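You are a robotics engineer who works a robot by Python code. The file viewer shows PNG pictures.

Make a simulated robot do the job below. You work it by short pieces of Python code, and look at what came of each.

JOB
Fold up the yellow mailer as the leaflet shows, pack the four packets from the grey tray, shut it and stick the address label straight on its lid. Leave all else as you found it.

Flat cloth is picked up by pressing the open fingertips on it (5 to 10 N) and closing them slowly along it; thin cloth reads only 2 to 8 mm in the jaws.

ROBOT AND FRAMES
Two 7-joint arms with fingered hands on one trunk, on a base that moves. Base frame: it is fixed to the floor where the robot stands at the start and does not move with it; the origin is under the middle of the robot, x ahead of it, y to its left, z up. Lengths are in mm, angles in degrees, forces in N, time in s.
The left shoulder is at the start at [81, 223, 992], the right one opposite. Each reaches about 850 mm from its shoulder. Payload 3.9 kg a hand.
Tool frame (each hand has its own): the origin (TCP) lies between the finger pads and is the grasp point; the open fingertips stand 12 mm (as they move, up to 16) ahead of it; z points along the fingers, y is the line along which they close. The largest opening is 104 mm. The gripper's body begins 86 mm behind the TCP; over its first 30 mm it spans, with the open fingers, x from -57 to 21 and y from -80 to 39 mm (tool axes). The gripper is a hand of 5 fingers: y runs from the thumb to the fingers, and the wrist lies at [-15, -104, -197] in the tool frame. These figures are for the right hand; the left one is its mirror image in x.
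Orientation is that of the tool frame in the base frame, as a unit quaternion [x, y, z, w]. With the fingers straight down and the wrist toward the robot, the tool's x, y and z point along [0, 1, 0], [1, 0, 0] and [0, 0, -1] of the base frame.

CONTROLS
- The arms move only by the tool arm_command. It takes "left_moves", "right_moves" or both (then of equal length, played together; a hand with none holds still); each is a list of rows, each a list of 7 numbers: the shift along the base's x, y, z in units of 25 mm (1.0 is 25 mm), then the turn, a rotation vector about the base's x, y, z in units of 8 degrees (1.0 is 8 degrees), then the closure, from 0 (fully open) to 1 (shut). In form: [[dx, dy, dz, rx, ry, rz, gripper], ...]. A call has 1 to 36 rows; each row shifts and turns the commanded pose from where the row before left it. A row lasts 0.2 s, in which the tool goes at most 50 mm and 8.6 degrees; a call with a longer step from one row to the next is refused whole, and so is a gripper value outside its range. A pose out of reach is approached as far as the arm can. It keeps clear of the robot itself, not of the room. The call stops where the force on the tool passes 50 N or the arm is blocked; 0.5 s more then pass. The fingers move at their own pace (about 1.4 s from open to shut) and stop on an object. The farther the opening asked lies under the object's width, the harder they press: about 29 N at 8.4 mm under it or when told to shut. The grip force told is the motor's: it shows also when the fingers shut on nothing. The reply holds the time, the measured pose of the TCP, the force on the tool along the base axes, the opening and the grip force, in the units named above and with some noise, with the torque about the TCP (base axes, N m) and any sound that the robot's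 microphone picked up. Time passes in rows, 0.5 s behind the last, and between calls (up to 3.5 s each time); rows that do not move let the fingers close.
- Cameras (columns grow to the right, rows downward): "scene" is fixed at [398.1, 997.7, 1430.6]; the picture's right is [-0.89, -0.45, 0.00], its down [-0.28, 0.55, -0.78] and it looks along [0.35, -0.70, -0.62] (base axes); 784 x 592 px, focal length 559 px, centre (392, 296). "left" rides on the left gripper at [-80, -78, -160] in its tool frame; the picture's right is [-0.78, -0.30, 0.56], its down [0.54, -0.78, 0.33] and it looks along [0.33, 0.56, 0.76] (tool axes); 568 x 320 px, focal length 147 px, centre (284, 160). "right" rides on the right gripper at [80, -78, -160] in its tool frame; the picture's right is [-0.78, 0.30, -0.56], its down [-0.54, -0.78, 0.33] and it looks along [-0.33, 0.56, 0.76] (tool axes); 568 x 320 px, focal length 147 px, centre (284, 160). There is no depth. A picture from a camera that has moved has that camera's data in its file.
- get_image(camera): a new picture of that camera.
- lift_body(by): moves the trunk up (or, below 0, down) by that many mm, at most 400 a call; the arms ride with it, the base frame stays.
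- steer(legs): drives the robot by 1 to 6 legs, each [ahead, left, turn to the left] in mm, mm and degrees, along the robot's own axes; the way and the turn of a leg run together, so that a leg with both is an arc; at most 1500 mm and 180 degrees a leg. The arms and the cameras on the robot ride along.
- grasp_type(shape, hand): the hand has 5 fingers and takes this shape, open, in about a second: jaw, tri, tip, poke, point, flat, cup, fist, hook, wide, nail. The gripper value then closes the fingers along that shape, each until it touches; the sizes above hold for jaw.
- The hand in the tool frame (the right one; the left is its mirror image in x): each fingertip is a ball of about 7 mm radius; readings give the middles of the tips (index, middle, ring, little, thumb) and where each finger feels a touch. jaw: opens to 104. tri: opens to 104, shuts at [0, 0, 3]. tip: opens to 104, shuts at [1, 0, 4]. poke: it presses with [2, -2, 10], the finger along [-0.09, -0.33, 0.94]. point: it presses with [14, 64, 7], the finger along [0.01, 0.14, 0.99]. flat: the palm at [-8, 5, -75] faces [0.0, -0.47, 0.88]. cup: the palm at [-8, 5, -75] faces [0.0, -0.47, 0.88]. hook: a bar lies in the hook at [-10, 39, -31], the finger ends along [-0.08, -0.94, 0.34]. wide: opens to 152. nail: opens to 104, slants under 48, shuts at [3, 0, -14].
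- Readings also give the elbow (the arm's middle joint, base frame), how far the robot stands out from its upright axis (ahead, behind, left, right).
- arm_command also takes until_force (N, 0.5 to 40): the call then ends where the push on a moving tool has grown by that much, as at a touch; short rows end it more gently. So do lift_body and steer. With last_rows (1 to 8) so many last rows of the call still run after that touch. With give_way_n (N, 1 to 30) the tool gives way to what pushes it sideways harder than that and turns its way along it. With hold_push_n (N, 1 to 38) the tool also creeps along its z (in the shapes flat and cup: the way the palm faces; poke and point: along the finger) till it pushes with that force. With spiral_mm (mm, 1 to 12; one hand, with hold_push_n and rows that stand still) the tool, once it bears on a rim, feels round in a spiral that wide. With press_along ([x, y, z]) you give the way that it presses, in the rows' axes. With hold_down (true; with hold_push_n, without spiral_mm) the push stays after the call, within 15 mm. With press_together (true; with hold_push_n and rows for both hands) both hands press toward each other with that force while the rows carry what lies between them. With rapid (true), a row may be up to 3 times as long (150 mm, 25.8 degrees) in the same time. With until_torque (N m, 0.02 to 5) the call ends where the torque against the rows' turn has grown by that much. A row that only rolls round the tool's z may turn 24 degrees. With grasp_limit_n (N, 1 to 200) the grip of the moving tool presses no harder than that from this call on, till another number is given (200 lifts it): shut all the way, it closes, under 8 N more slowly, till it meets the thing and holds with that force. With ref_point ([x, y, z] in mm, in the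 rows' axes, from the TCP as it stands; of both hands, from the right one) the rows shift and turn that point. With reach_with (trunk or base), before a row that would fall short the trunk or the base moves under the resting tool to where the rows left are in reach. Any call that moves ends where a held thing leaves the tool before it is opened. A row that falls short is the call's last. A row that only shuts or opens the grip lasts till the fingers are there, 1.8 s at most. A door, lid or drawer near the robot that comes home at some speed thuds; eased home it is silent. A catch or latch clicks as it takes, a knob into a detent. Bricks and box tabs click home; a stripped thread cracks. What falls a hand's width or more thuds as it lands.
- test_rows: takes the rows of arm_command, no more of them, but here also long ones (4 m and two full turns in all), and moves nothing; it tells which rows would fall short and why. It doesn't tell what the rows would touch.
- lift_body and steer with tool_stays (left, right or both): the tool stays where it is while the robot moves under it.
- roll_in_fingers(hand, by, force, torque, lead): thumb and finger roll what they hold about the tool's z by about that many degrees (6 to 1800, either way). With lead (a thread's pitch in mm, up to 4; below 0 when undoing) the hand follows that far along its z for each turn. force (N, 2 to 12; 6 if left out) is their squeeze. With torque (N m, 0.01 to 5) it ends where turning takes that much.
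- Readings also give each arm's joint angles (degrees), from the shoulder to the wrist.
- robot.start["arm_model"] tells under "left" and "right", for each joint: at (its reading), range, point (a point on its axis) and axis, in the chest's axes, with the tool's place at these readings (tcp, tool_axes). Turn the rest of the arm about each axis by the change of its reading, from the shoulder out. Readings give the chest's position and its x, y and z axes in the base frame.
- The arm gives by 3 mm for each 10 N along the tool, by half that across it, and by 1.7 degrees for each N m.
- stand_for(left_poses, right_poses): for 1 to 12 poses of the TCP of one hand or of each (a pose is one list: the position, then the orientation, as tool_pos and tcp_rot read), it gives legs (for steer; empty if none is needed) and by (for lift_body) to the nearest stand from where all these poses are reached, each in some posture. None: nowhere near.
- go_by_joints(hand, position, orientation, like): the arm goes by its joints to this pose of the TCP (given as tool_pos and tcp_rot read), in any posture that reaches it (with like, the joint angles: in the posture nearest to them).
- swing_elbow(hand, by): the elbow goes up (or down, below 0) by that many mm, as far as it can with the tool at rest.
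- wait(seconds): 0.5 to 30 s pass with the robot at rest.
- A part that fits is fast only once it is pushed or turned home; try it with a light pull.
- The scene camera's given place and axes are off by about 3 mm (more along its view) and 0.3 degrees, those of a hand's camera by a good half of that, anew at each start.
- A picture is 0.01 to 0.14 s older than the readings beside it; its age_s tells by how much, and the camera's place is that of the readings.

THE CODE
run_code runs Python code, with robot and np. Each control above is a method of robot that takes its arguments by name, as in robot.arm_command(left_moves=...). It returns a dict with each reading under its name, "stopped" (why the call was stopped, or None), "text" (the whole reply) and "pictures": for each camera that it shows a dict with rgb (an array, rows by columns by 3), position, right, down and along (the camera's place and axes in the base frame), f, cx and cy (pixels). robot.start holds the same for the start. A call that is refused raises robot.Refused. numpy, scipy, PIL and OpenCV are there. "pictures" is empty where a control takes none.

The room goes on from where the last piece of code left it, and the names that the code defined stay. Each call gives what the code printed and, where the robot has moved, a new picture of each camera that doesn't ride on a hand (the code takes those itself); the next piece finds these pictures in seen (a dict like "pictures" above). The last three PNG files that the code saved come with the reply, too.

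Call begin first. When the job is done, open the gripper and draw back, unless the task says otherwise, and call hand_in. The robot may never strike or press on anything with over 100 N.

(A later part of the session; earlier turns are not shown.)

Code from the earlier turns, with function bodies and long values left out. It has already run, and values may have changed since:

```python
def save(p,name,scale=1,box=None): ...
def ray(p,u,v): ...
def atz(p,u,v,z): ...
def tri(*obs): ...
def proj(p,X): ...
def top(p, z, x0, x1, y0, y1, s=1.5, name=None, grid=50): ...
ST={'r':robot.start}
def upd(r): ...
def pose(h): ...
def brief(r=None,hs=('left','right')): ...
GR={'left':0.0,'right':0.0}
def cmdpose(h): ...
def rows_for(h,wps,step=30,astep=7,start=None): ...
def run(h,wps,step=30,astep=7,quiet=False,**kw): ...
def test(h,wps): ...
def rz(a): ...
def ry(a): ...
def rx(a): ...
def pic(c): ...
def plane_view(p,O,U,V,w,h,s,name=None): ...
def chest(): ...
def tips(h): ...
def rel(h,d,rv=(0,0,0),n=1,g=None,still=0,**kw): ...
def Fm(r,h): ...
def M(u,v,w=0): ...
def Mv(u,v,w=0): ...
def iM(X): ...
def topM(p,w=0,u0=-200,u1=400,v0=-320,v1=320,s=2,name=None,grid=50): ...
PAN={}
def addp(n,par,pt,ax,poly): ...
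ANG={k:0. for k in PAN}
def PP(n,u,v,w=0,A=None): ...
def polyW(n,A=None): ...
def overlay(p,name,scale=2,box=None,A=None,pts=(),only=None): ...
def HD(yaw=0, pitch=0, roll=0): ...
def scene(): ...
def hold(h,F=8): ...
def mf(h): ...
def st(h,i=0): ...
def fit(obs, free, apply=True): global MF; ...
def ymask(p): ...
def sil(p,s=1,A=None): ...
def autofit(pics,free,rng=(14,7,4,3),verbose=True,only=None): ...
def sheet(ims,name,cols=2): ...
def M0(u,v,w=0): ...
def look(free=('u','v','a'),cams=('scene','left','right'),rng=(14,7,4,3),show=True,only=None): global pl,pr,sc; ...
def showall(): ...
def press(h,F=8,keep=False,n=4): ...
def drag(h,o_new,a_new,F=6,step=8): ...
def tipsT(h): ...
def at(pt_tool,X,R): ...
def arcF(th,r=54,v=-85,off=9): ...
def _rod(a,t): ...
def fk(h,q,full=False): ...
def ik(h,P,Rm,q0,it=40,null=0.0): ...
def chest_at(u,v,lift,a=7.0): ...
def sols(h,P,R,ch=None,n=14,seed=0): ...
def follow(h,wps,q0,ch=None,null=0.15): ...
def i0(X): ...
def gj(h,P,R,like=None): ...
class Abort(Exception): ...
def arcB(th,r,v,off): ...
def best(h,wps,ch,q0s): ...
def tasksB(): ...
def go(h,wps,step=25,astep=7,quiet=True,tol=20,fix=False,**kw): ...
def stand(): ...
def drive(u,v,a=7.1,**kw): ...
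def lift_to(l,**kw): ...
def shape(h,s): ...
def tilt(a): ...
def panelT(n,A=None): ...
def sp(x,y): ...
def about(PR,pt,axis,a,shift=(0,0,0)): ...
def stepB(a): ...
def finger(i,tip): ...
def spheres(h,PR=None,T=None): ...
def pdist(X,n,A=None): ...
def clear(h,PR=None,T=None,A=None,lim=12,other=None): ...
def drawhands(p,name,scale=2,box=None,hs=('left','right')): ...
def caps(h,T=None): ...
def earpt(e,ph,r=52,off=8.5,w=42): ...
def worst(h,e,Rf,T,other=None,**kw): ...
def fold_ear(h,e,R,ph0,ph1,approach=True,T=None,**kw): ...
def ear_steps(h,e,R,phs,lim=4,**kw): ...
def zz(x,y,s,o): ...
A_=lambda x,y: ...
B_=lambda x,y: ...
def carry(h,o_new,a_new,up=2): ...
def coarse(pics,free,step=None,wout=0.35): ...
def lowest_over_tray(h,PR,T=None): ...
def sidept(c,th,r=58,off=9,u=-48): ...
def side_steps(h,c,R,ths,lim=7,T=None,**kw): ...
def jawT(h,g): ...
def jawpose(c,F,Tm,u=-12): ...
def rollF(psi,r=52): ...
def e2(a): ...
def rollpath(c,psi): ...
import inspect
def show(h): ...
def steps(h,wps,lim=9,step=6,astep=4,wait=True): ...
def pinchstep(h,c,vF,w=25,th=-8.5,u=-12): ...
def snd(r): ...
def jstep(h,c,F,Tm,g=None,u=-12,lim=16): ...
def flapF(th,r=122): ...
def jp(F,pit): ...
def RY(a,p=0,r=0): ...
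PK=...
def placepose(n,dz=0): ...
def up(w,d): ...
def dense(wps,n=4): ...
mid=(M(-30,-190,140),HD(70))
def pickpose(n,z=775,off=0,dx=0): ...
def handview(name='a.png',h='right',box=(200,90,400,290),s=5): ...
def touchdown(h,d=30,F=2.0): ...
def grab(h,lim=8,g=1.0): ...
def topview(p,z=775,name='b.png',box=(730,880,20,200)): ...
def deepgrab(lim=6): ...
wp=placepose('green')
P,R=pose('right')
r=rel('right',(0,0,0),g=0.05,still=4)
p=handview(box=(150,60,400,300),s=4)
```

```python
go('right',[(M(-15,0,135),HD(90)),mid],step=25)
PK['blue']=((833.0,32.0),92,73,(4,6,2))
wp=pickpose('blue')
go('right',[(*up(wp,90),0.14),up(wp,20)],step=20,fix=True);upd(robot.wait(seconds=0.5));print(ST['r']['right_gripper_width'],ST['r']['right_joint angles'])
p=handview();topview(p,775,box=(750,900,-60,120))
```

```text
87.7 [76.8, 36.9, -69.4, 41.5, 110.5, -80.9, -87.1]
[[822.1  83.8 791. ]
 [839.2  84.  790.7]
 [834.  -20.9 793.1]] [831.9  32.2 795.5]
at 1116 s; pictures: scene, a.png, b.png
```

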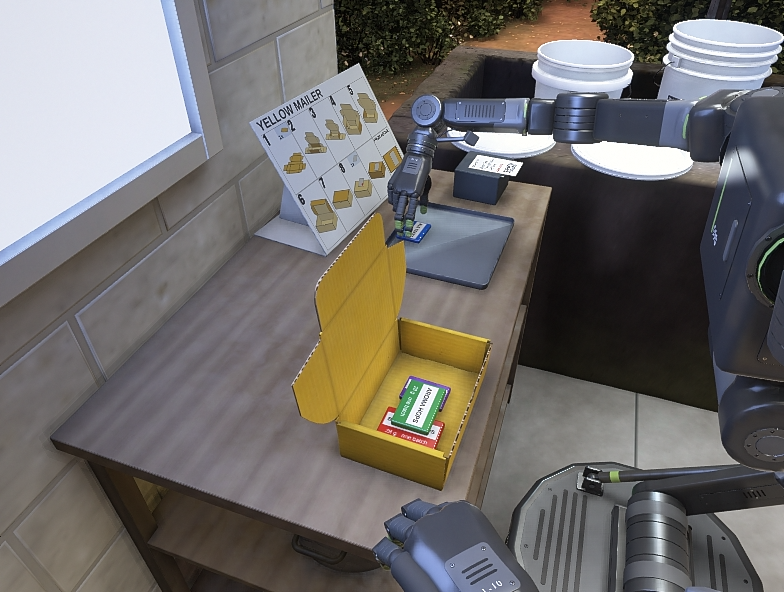

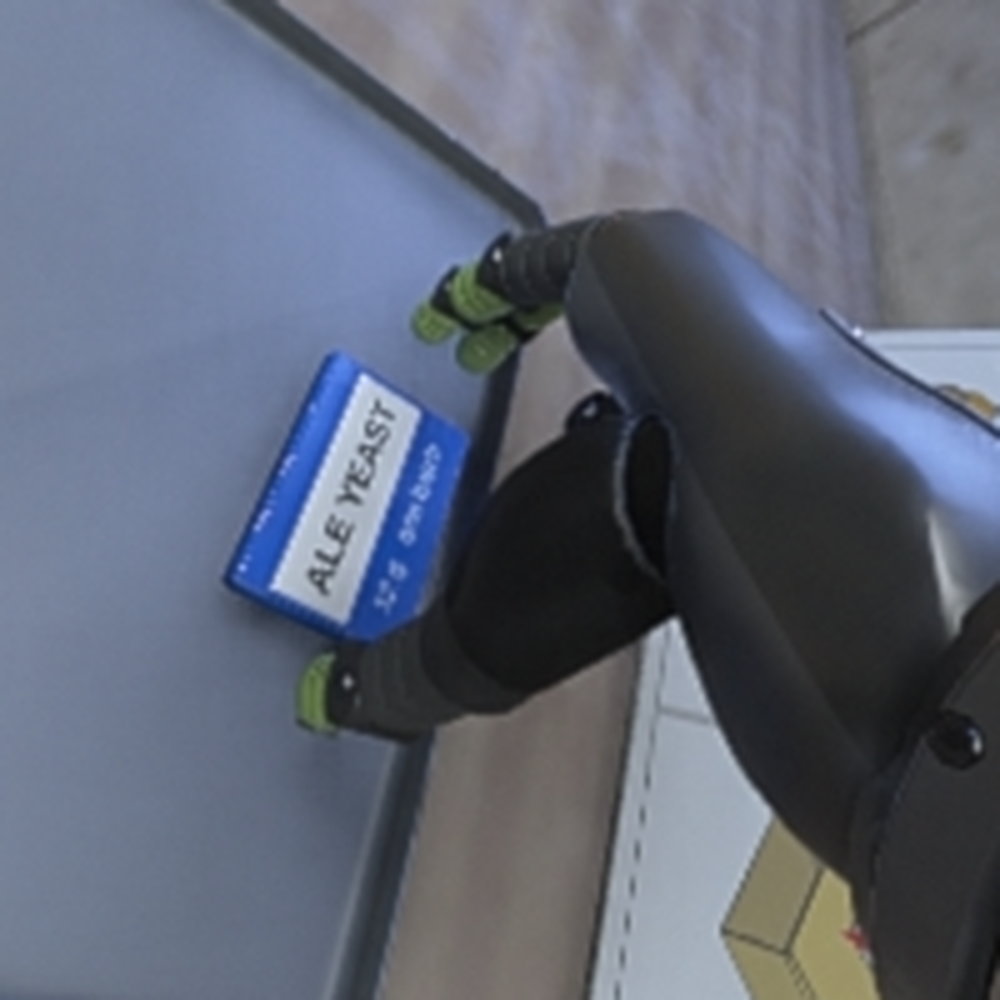

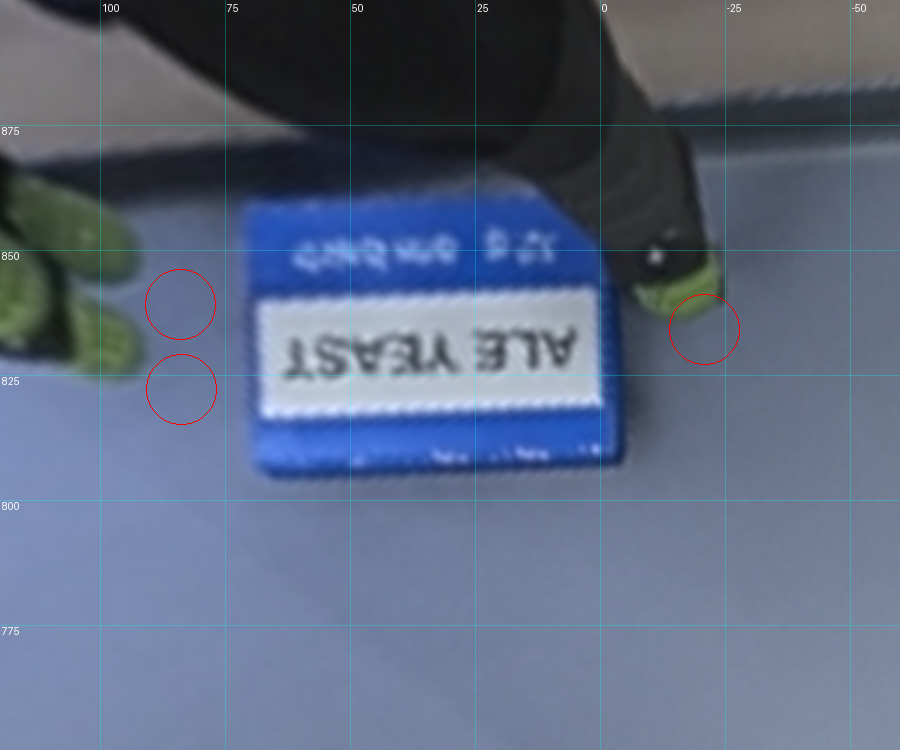

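```python
rel('right',(1.5,1.5,0),still=2);print(pose('right')[0])
deepgrab()
assert ST['r']['right_gripper_width']>66
wp=placepose('blue')
P,R=pose('right')
go('right',[(P+[-5,0,80],R),mid,(M(-15,0,135),HD(90)),up(wp,85),up(wp,14)],step=18,astep=6,fix=True)
print(ST['r']['right_gripper_width'],ST['r']['right_joint angles'],iM(pose('right')[0]))
touchdown('right',d=22,F=2.0)
rel('right',(0,0,1),still=1)
r=rel('right',(0,0,0),g=0.2,still=4);print(r['right_gripper_width'],snd(r),r.get('right_touch'))
go('right',[(pose('right')[0]+[0,0,90],None)],step=10)
p=handview(box=(150,60,400,300),s=4)
```

```text
[835.2  33.8 795.5]
touch z [835.1  33.  775.3] [-1.0, 0.1, 2.2] [1] stopped in row 11 (right hand)
[835.2  33.  775.3] [-0.7, 0.0, 2.4] [None, [-9.4, 53.9, 12.3], None, None, None]
[835.4  32.9 774.9] [-0.9, 0.3, 0.9] 67.7 6.5 [[8.9, 38.0, 3.0], [-8.4, 39.5, 6.3], None, None, [0.9, -37.5, 3.1]]
None 71.6 [[8.6, 38.2, 3.9], [-7.8, 38.8, 3.6], None, None, [0.3, -36.9, 3.0]] [835.7  32.1 792.2]
70.1 [79.2, 2.8, -85.4, 79.3, 81.9, -54.5, -14.7] [ 3.   4.3 54.3]
touch z [612.2 488.4 797.8] [0.3, -0.3, 1.4] [0, 1, 4] stopped in row 9 (right hand):
82.8 [] None
at 1145 s; pictures: scene, a.png
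```

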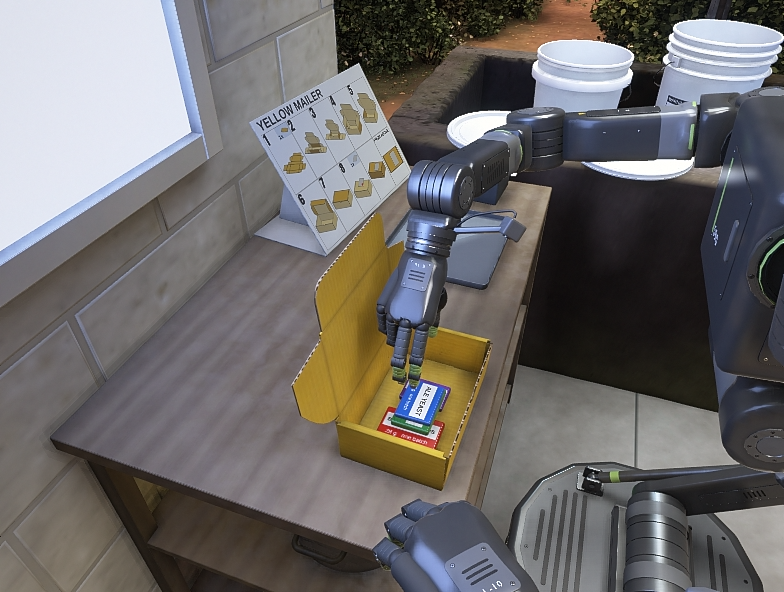

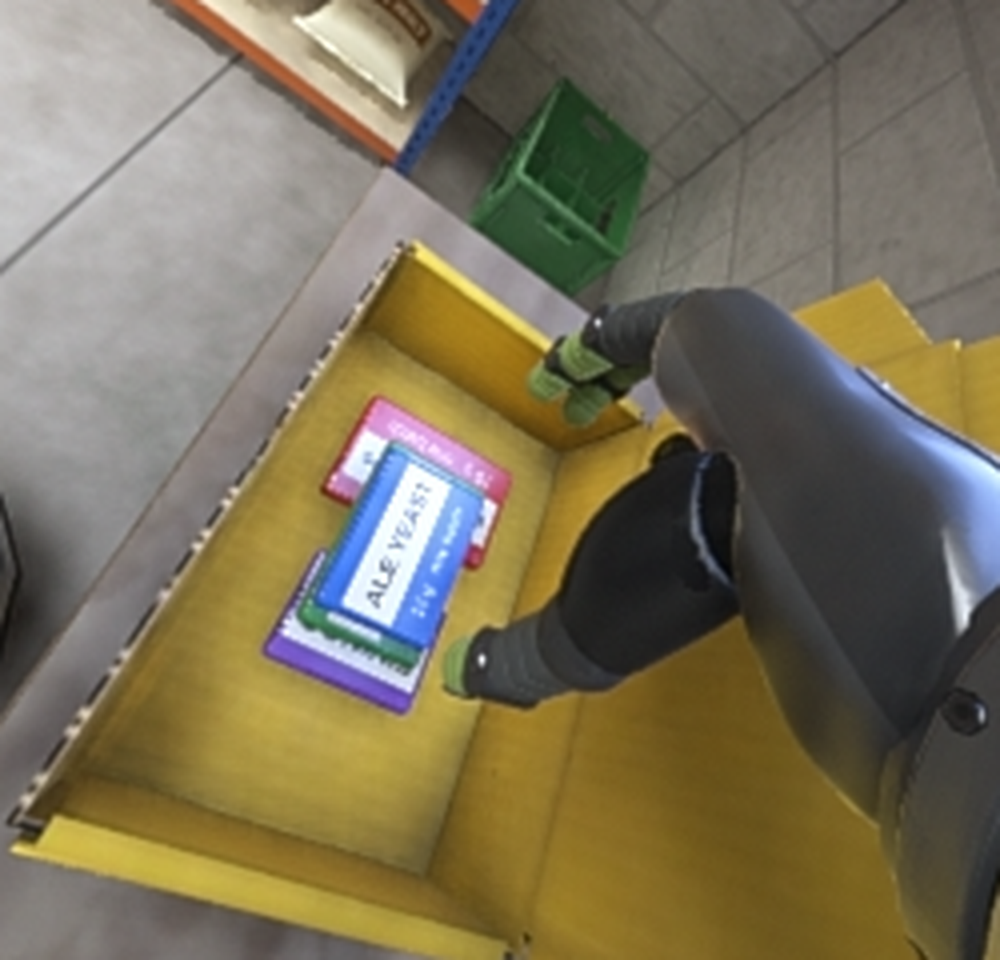

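```python
go('right',[(M(-60,-40,170),HD(80)),(M(-130,-200,250),HD(20,10))],step=25)
drive(-600,45);lift_to(170)
print(iM(pose('left')[0]),iM(pose('right')[0]),ST['r']['left_joint angles'],ST['r']['right_joint angles'])
go('left',[(M(-60,250,200),HD(-75,5))],step=25)
look(('u','v','a','lid','DL','DR','T'),cams=('scene','left','right'))
print(PAN['T'][3],PAN['lid'][3]);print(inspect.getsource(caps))
```

```text
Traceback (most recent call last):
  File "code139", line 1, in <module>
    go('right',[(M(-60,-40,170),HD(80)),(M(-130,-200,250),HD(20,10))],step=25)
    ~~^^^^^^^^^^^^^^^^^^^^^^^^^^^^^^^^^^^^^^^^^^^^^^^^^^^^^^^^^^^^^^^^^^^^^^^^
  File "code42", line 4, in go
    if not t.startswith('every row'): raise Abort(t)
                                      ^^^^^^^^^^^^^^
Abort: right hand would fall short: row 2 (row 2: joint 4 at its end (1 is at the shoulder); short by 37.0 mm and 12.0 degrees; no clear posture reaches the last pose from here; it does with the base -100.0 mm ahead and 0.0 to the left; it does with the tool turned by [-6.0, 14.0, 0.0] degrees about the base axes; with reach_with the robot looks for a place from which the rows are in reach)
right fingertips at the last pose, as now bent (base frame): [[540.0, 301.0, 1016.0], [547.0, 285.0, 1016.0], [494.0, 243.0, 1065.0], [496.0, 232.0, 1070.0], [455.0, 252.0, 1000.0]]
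at 1145 s; pictures: scene
```

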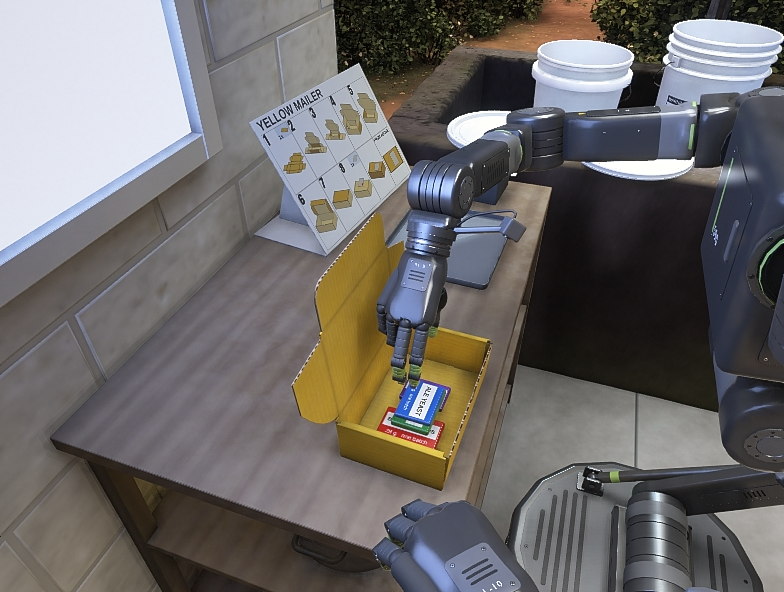

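```python
go('right',[(M(-40,-40,170),HD(85)),(M(-20,-350,230),HD(45,5))],step=25)
drive(-600,45);lift_to(170)
print(iM(pose('left')[0]),iM(pose('right')[0]),ST['r']['left_joint angles'],ST['r']['right_joint angles'])
go('left',[(M(-60,250,200),HD(-75,5))],step=25)
look(('u','v','a','lid','DL','DR','T'),cams=('scene','left','right'))
print(PAN['T'][3],PAN['lid'][3])
```

```text
stand (array([-600.5,   42.9]), 7.1, [-227.0, 164.0]) None
lift [-295.0, 96.0] None
[-231.7  475.   265.4] [-125.  -185.8  298.8] [82.9, 112.1, -85.1, 101.1, 146.0, -58.2, -72.3] [65.6, 62.2, -44.1, 128.7, 80.7, -74.7, 18.7]
fit o [-69.4  42.5   0. ] a 5.0 {'lid': -8.1, 'DL': -11.2, 'DR': -4.0, 'T': 4.2} n 730 med 0.58
[[ 291. -101.    0.]
 [ 340. -101.    0.]
 [ 352.  -96.    0.]
 [ 357.  -84.    0.]
 [ 357.   84.    0.]
 [ 352.   96.    0.]
 [ 340.  101.    0.]
 [ 291.  101.    0.]] [[ 146.  -105.5    0. ]
 [ 291.  -105.5    0. ]
 [ 291.   105.5    0. ]
 [ 146.   105.5    0. ]]
at 1156 s; pictures: scene, a.png, b.png, c.png
```

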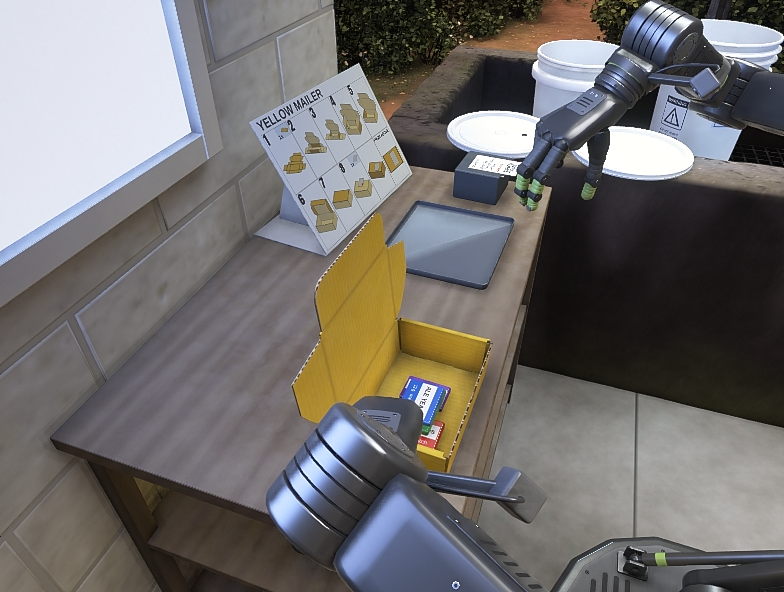

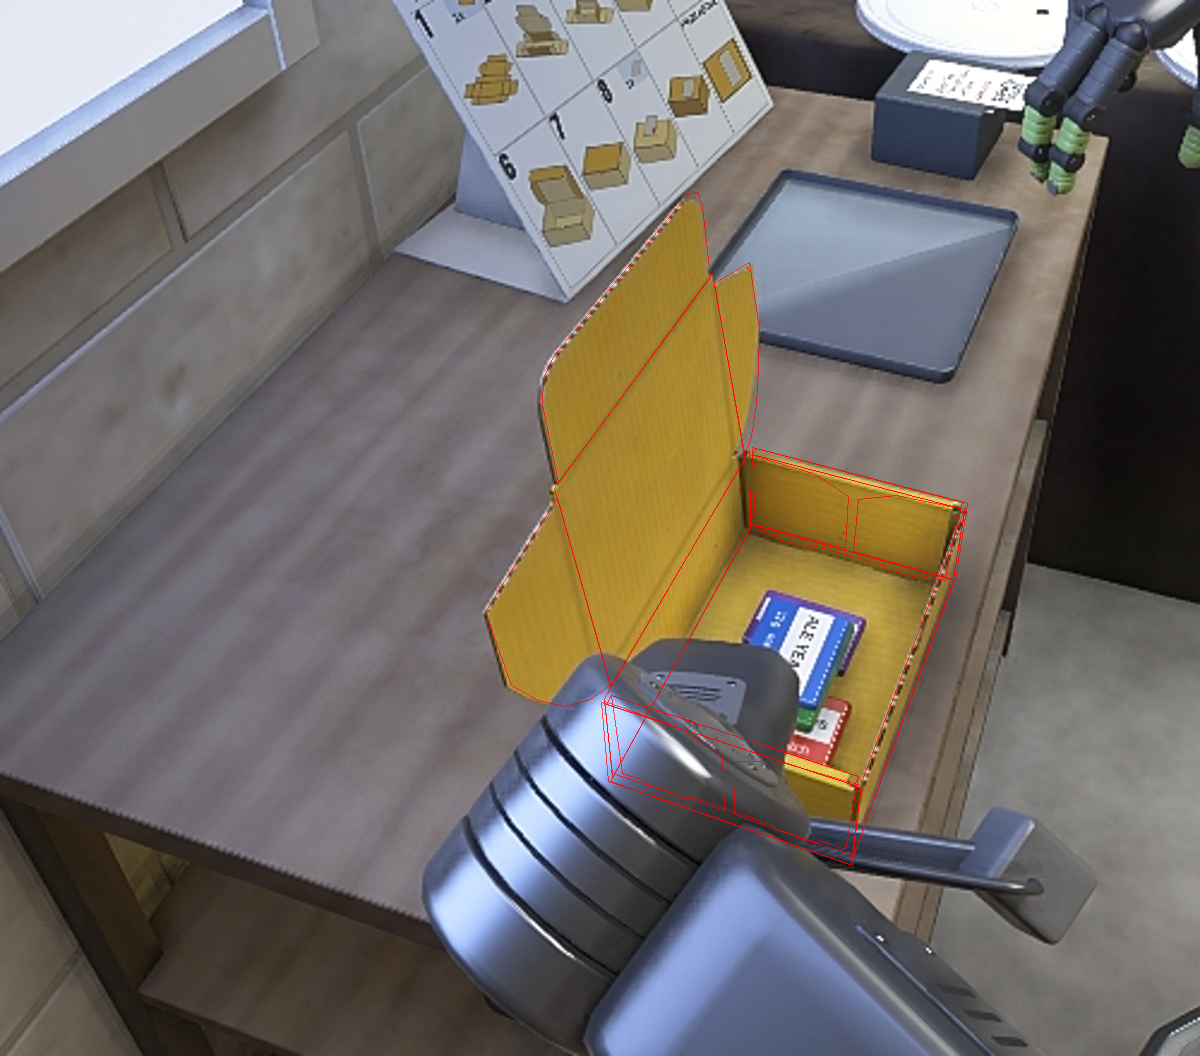

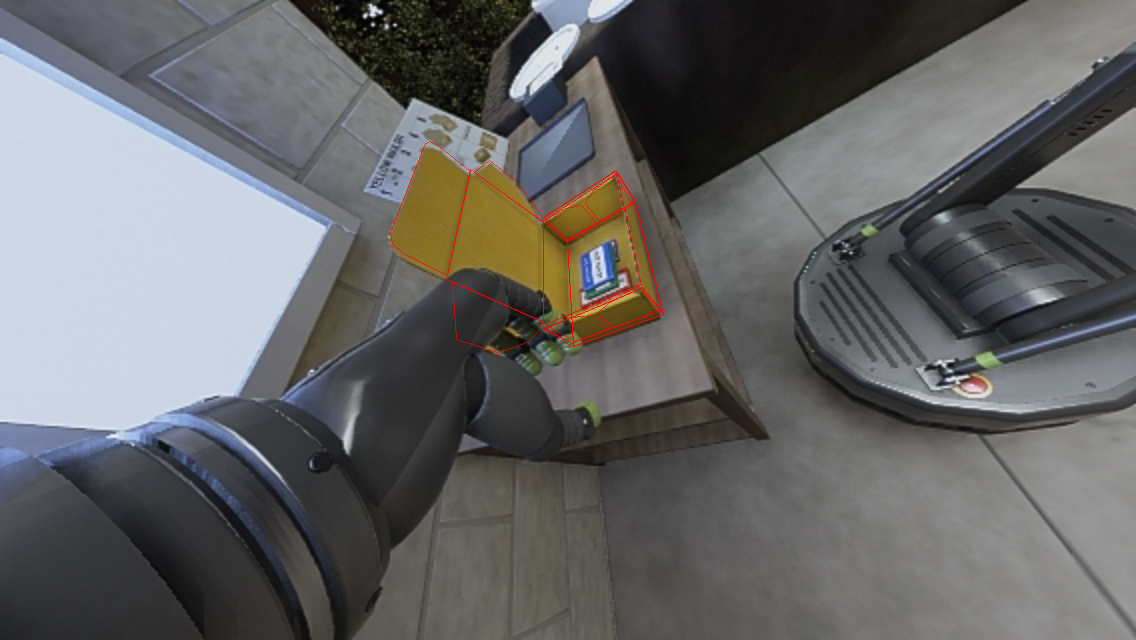

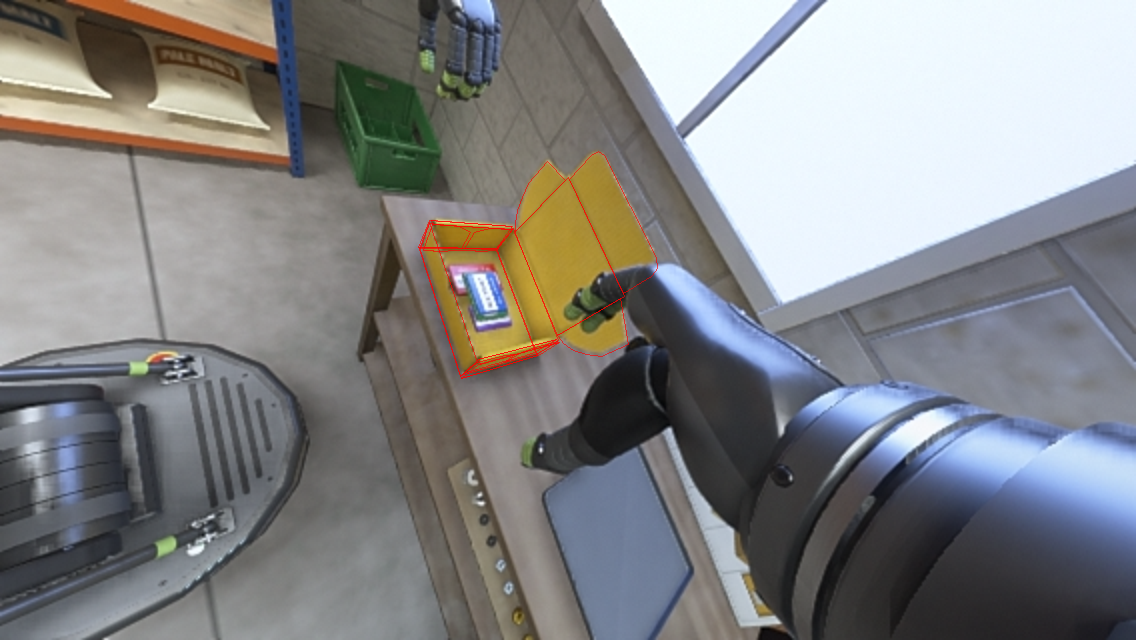

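```python
def tuckpose(th,lid,lead,v=-35,r=53,yaw=0):
    A={**ANG,'T':th,'lid':lid};X=PP('T',291+r,v,0,A);a=th+lid+ANG['B']-90
    R=HD(yaw,a+lead);return (X-R.apply([0,0,3.6]),R)
TP_=[(4,-8,12),(15,-9,10),(30,-12,10),(45,-15,10),(60,-17,10),(75,-19,8),(90,-20,5)]
Wt=[tuckpose(*x) for x in TP_]
app=[(M(20,-60,340),HD(0,10)),up(Wt[0],40)]
hp=jawpose('L',(24,8),(-17,8),u=-12)
print(clear('left',hp[:2],jawT('left',hp[2])),hp[2])
oth=spheres('left',hp[:2],jawT('left',hp[2]))
TT=np.array([[8,7,4],[-8,7,4],[-25,-7,-55],[-36,-7,-61],[0,-8,3]])
for x,w in zip(TP_,Wt): print(x,iM(w[0]).round(),{k:v for k,v in clear('right',w,TT,A={'T':x[0],'lid':x[1]},other=oth,lim=15).items() if not k.startswith('T:t') and not k.startswith('T:f')})
print(test('right',app+Wt)[:300]);print(follow('right',dense([pose('right')]+app+Wt),ST['r']['right_joint angles']))
```

```text
{'base:t1': 0, 'base:t0': 0, 'table:t4': 1, 'table:t1': 2, 'table:t0': 2, 'base:t2': 3, 'table:t2': 4, 'SL:t4': 7, 'IL:t0': 7, 'IL:t1': 8, 'IL:t2': 8, 'IL:t3': 10, 'base:t4': 11, 'eFL:t4': 11} 0.75
(4, -8, 12) [102. -35. 272.] {'hands:t4/palm': 195}
(15, -9, 10) [ 95. -35. 271.] {'hands:t4/palm': 192}
(30, -12, 10) [ 91. -35. 267.] {'hands:thumb/palm': 185}
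(45, -15, 10) [ 87. -35. 261.] {'hands:cam/wrist': 166}
(60, -17, 10) [ 82. -35. 251.] {'hands:cam/cam': 141}
(75, -19, 8) [ 78. -35. 240.] {'hands:cam/cam': 119}
(90, -20, 5) [ 74. -35. 227.] {'hands:cam/palm': 100}
every row is in reach
right fingertips at the last pose, as now bent (base frame): [[704.0, 462.0, 1036.0], [705.0, 445.0, 1036.0], [635.0, 423.0, 998.0], [630.0, 412.0, 998.0], [676.0, 451.0, 941.0]]
(18.8, 0.0, array([ 37.2,  15.6, -59.8,  91. , -72.6, -59.3,  94.8]))
at 1156 s; pictures: scene
```

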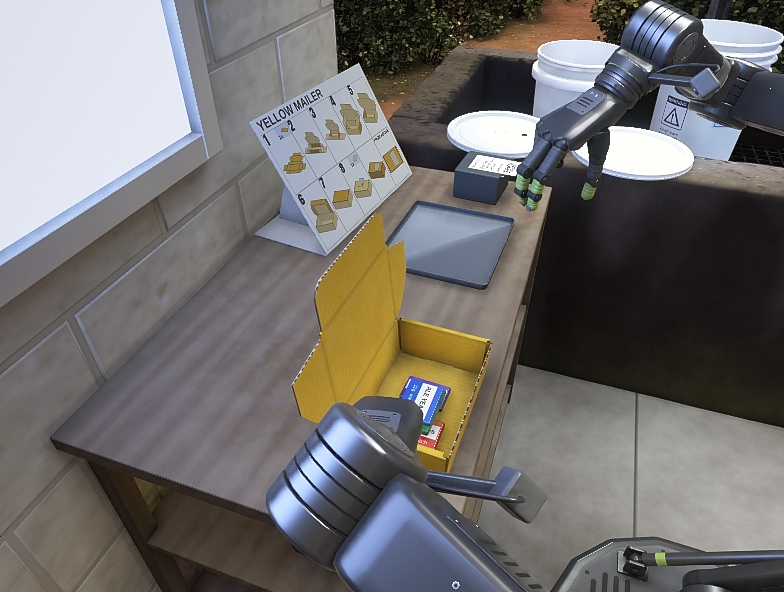

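```python
hp=jawpose('L',(25,16),(-18,16),u=-12)
go('left',[(*up(hp,100),hp[2]),hp],step=15,fix=True);show('left')
r=rel('left',(0,0,0),g=1.0,still=5,grasp_limit_n=14);print(r['left_gripper_width'],snd(r));show('left')
r=upd(robot.arm_command(left_moves=[[0,0,0,0,0,0,1.0]]*8,hold_push_n=14,press_along=[0,0,-1],hold_down=True));show('left');print(snd(r))
rel('right',(0,0,0),g=0.65,still=2)
go('right',app,step=20,fix=True);print(ST['r']['right_joint angles'])
look(('u','v','a','lid','T'),cams=('scene','left','right'))
```

```text
idx [-18.  94.  17.] ring [15. 93. 21.] th [-12. 137.  18.] F [-0.1 -0.5  0.5] touch [] [] 
4.0 []
idx [-17. 107.  17.] ring [ 17. 107.  21.] th [-12. 126.  18.] F [ 0.2 -0.2  0.2] touch [0, 1, 2, 3, 4] [] 
idx [-17. 105.  15.] ring [ 16. 107.  20.] th [-11. 125.  17.] F [-2.2  2.2 11.8] touch [0, 1, 2, 3, 4] [] 
[]
[84.9, 13.4, -63.4, 76.6, 39.1, -88.0, 54.2]
fit o [-61.1  43.9   0. ] a 7.5 {'lid': -7.1, 'T': 3.5} n 482 med 0.84
at 1172 s; pictures: scene, a.png, b.png, c.png
```

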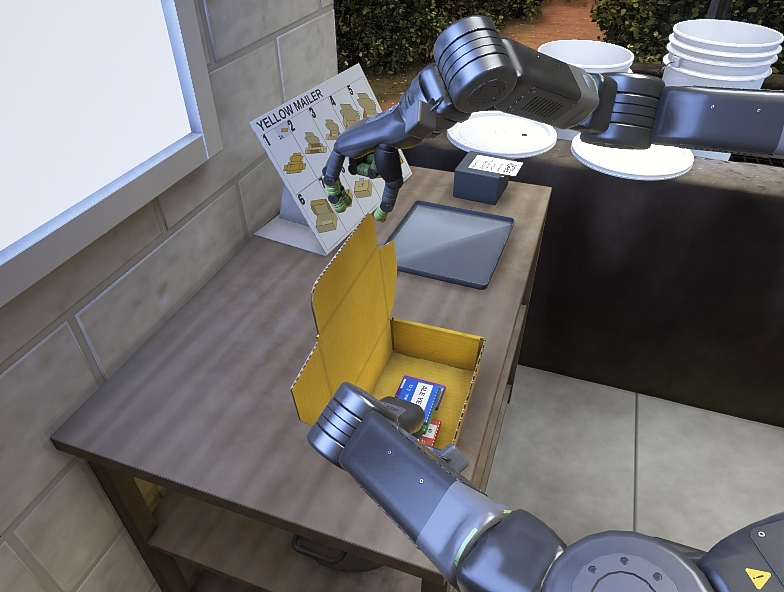

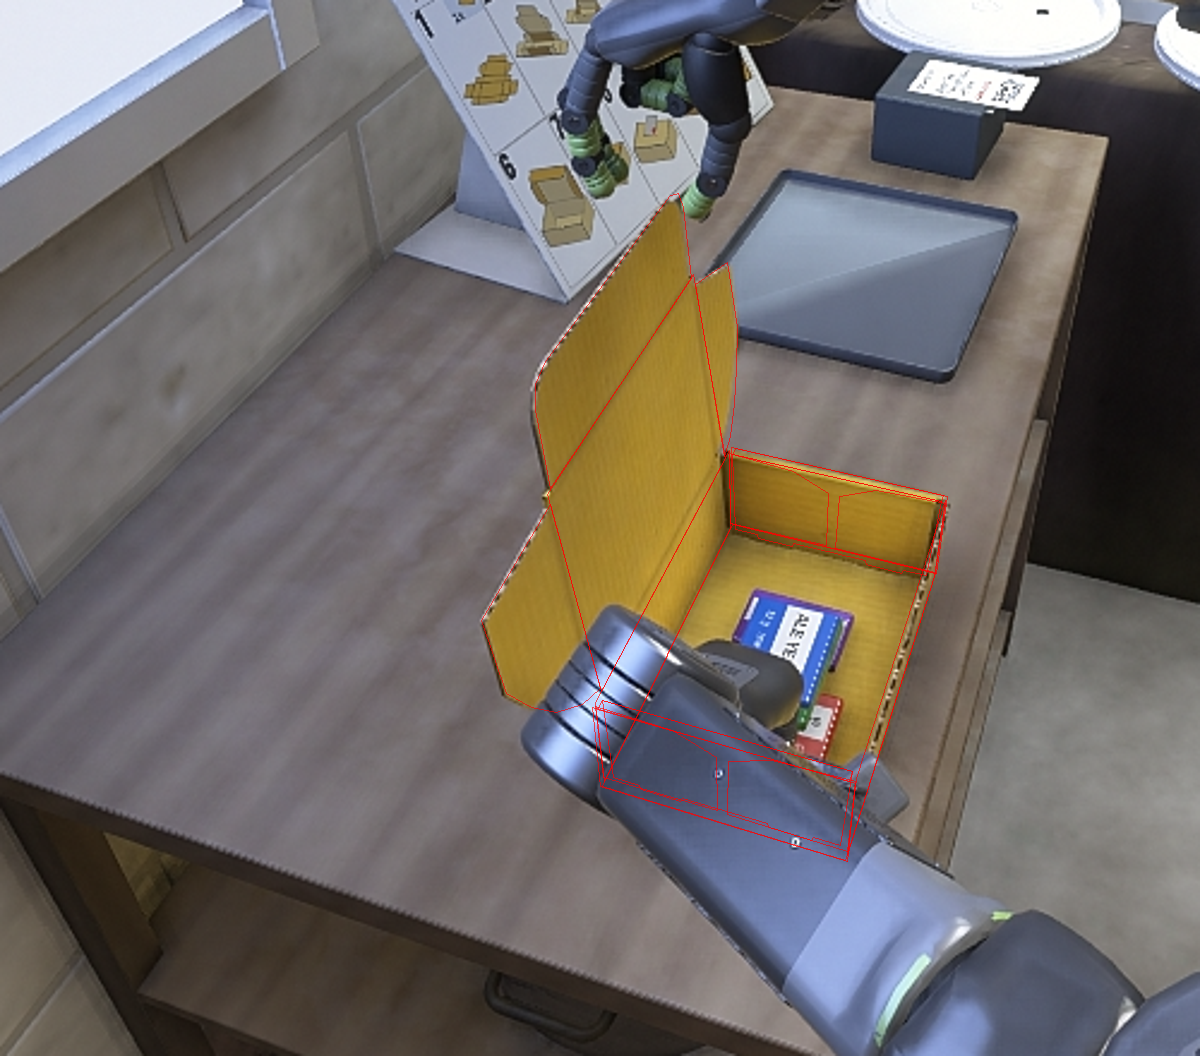

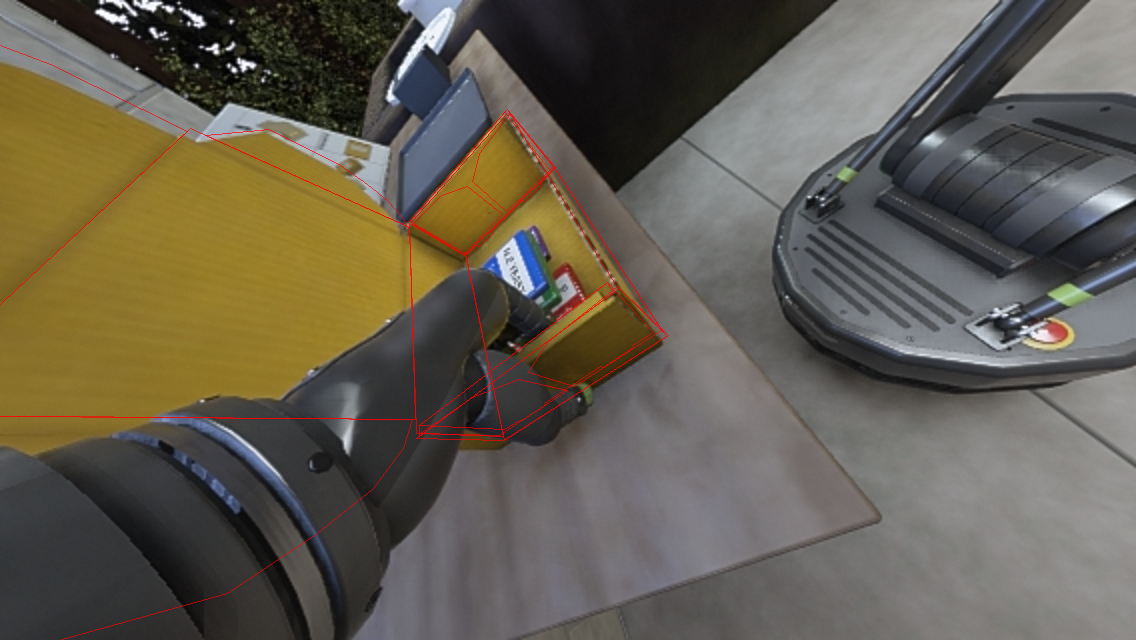

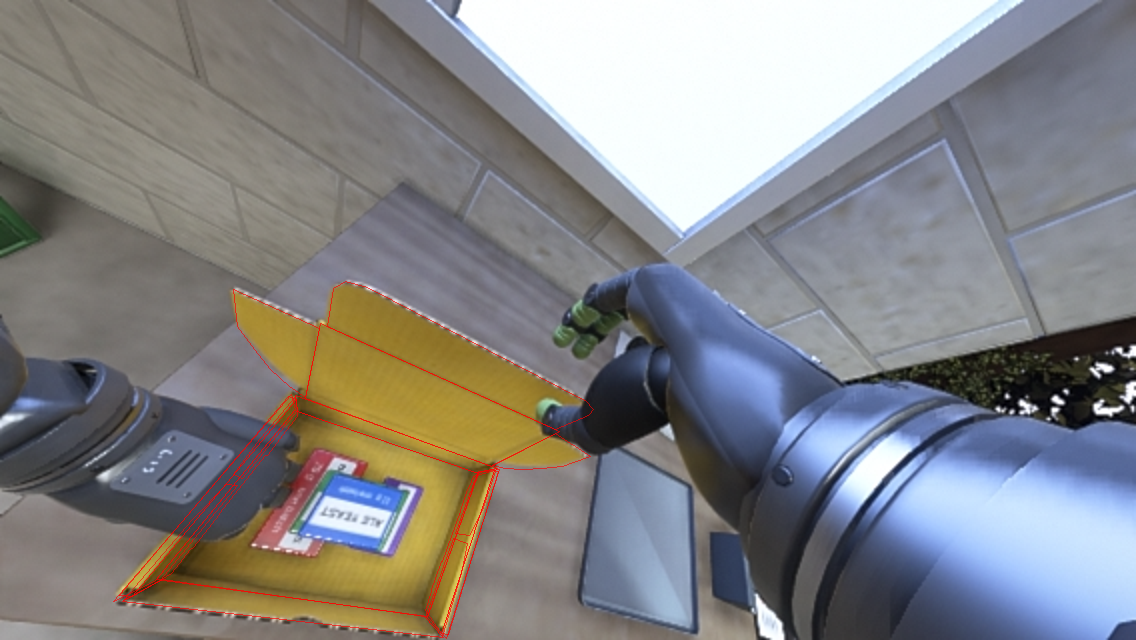

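```python
TP_=[(3.5,-7,10),(15,-7,12),(30,-10,12),(45,-14,12),(60,-17,10),(75,-19,8),(90,-20,5)]
Wt=[tuckpose(*x,r=51) for x in TP_]
go('right',[up(Wt[0],35),Wt[0]],step=8,fix=True);show('right')
r=rel('right',(0,0,0),g=1.0,still=5,grasp_limit_n=200);print(r['right_gripper_width'],r['right_gripper_force'],r['right_touch']);show('right')
steps('right',Wt[1:4],lim=16,step=4,astep=3)
print(ST['r']['right_touch'],ST['r']['right_gripper_width'])
ANG['T']=45;ANG['lid']=-14
look(('lid','T'),cams=('scene','left','right'))
```

```text
idx [125. -27. 269.] ring [ 86. -61. 324.] th [ 74. -35. 265.] F [ 0.1 -0.4 -0.3] touch [] [] 
0.2 28.9 [[5.5, 2.4, 2.9], [-8.5, 1.9, 2.7], None, None, [-0.3, -1.2, 2.8]]
idx [106. -30. 268.] ring [ 88. -61. 334.] th [ 94. -36. 268.] F [-0.1  0.4  0.1] touch [0, 1, 4] [] 
idx [ 96. -30. 270.] ring [ 65. -61. 333.] th [ 85. -37. 267.] F [-0.5  0.1 -0.1] touch [0, 1, 4] [] 
idx [ 91. -28. 269.] ring [ 45. -58. 324.] th [ 80. -34. 265.] F [ 0.1 -1.3  6.3] touch [0, 1, 4] [] 
idx [ 93. -26. 267.] ring [ 36. -60. 311.] th [ 82. -37. 262.] F [-0.4 -2.2 12.1] touch [0, 1, 4] [] 
[[10.1, 6.2, 0.5], [-8.2, 5.1, 4.1], None, None, [-0.8, 0.7, 2.9]] 0.2
fit o [-61.1  43.9   0. ] a 7.5 {'lid': -9.8, 'T': 26.2} n 399 med 0.76
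at 1183 s; pictures: scene, a.png, b.png, c.png
```

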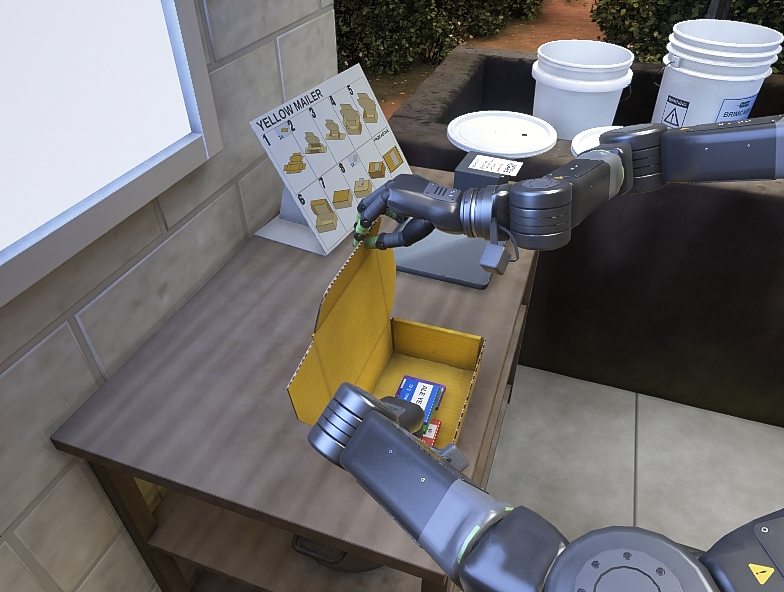

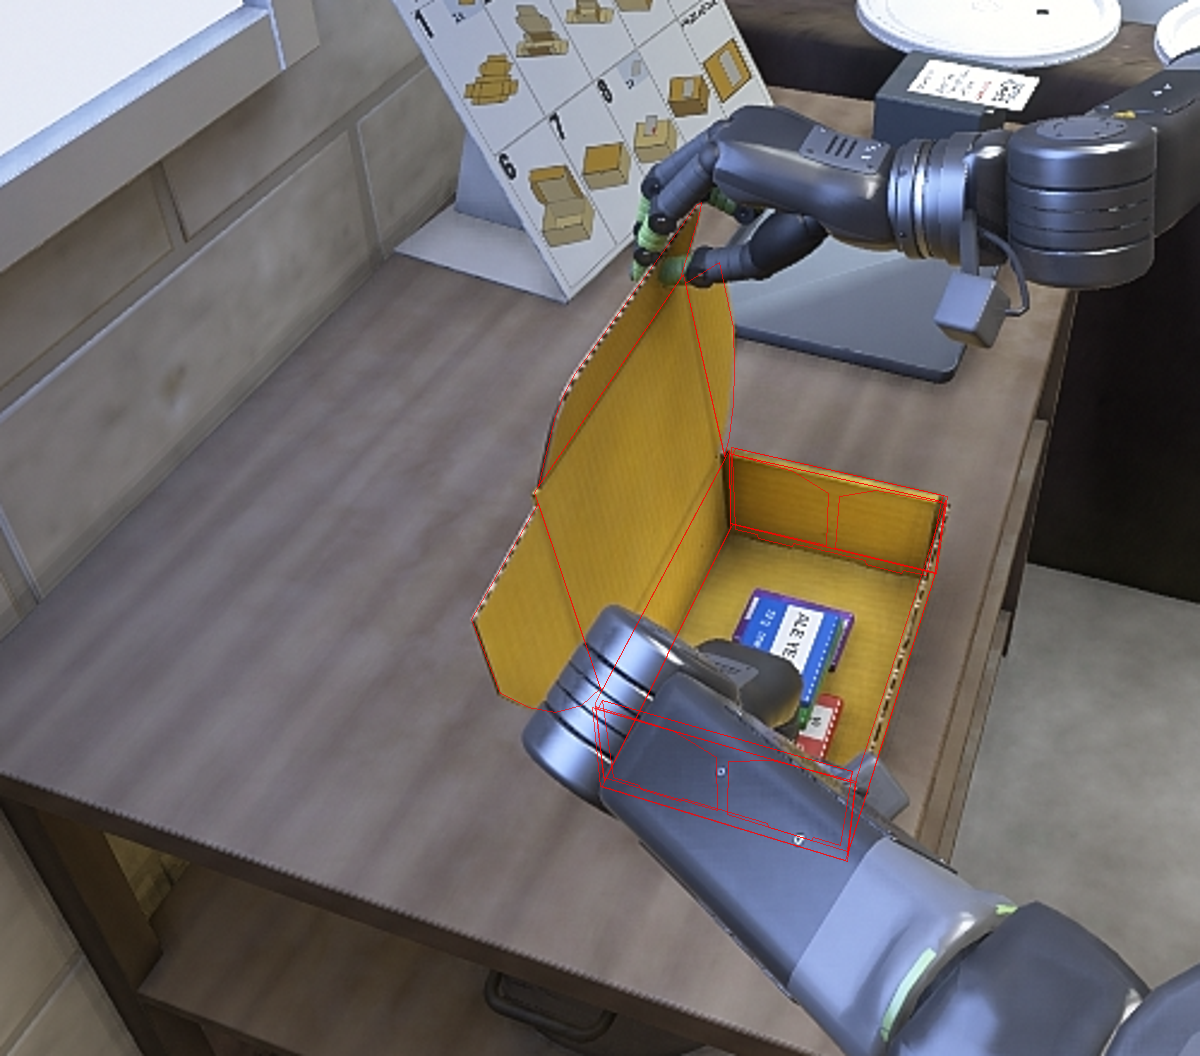

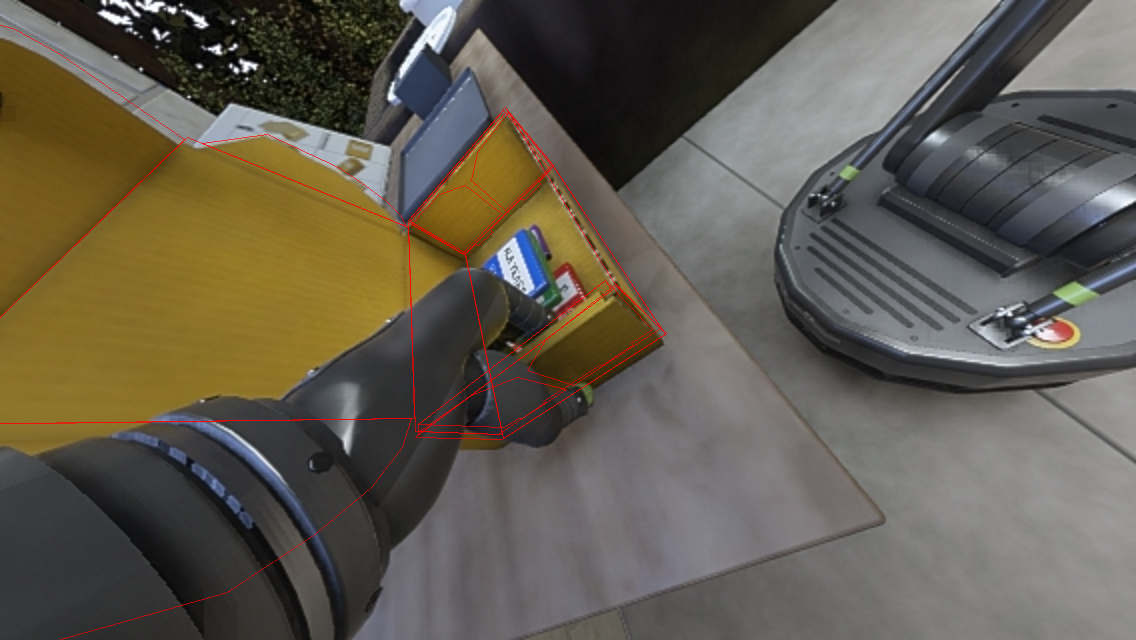

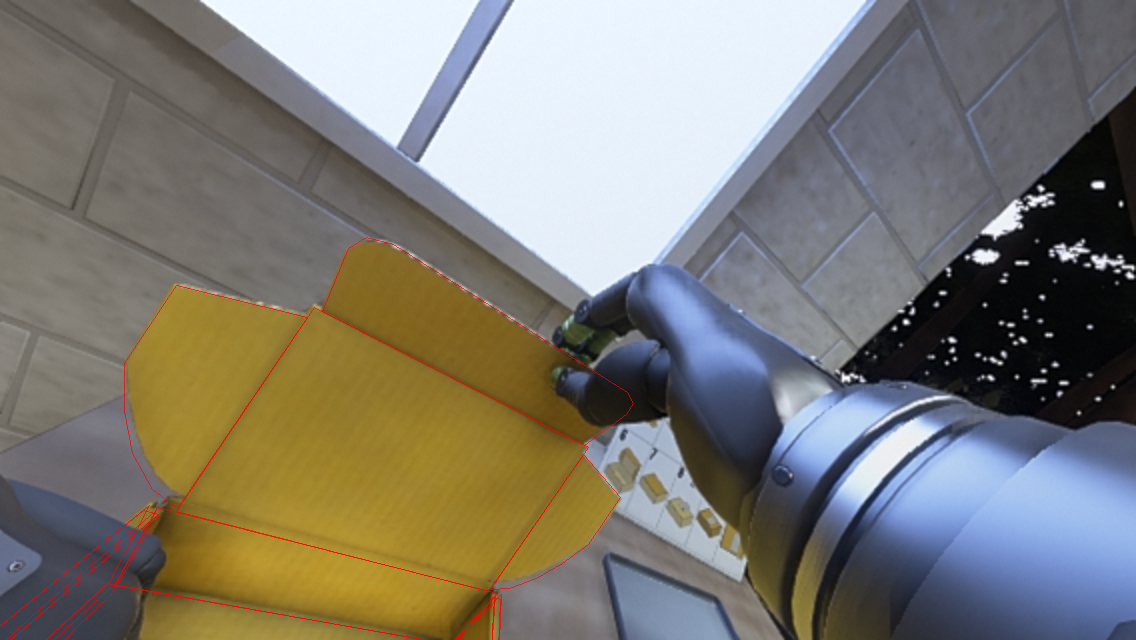

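```python
steps('right',[tuckpose(*x,r=51) for x in ((53,-15,8),(62,-17,8),(75,-19,6),(90,-20,3))],lim=20,step=4,astep=3)
print(ST['r']['right_touch'],ST['r']['right_gripper_width'],ST['r']['right_joint angles'])
ANG['T']=85;ANG['lid']=-19
look(('lid','T'),cams=('scene','left','right'),rng=(25,14,7,4))
```

```text
idx [ 91. -25. 254.] ring [ 34. -61. 297.] th [ 82. -36. 246.] F [-0.6 -3.   8.2] touch [0, 1, 4] [] 
idx [ 90. -27. 247.] ring [ 29. -61. 284.] th [ 83. -36. 239.] F [-0.8 -3.6  6.3] touch [0, 1, 4] [] 
idx [ 83. -25. 243.] ring [ 17. -58. 270.] th [ 77. -34. 234.] F [-1.1 -4.7  6.4] touch [0, 1, 4] [] 
idx [ 82. -26. 229.] ring [ 13. -60. 242.] th [ 78. -35. 220.] F [-1.1 -2.7  4.6] touch [0, 1, 4] [] 
[[8.6, 2.2, 3.3], [-8.9, 1.6, 3.0], None, None, [0.8, -1.6, 2.9]] 0.0 [57.9, 21.5, -86.2, 90.2, -54.7, -74.3, 105.3]
fit o [-61.1  43.9   0. ] a 7.5 {'lid': -22.9, 'T': 88.2} n 376 med 0.96
at 1190 s; pictures: scene, a.png, b.png, c.png
```

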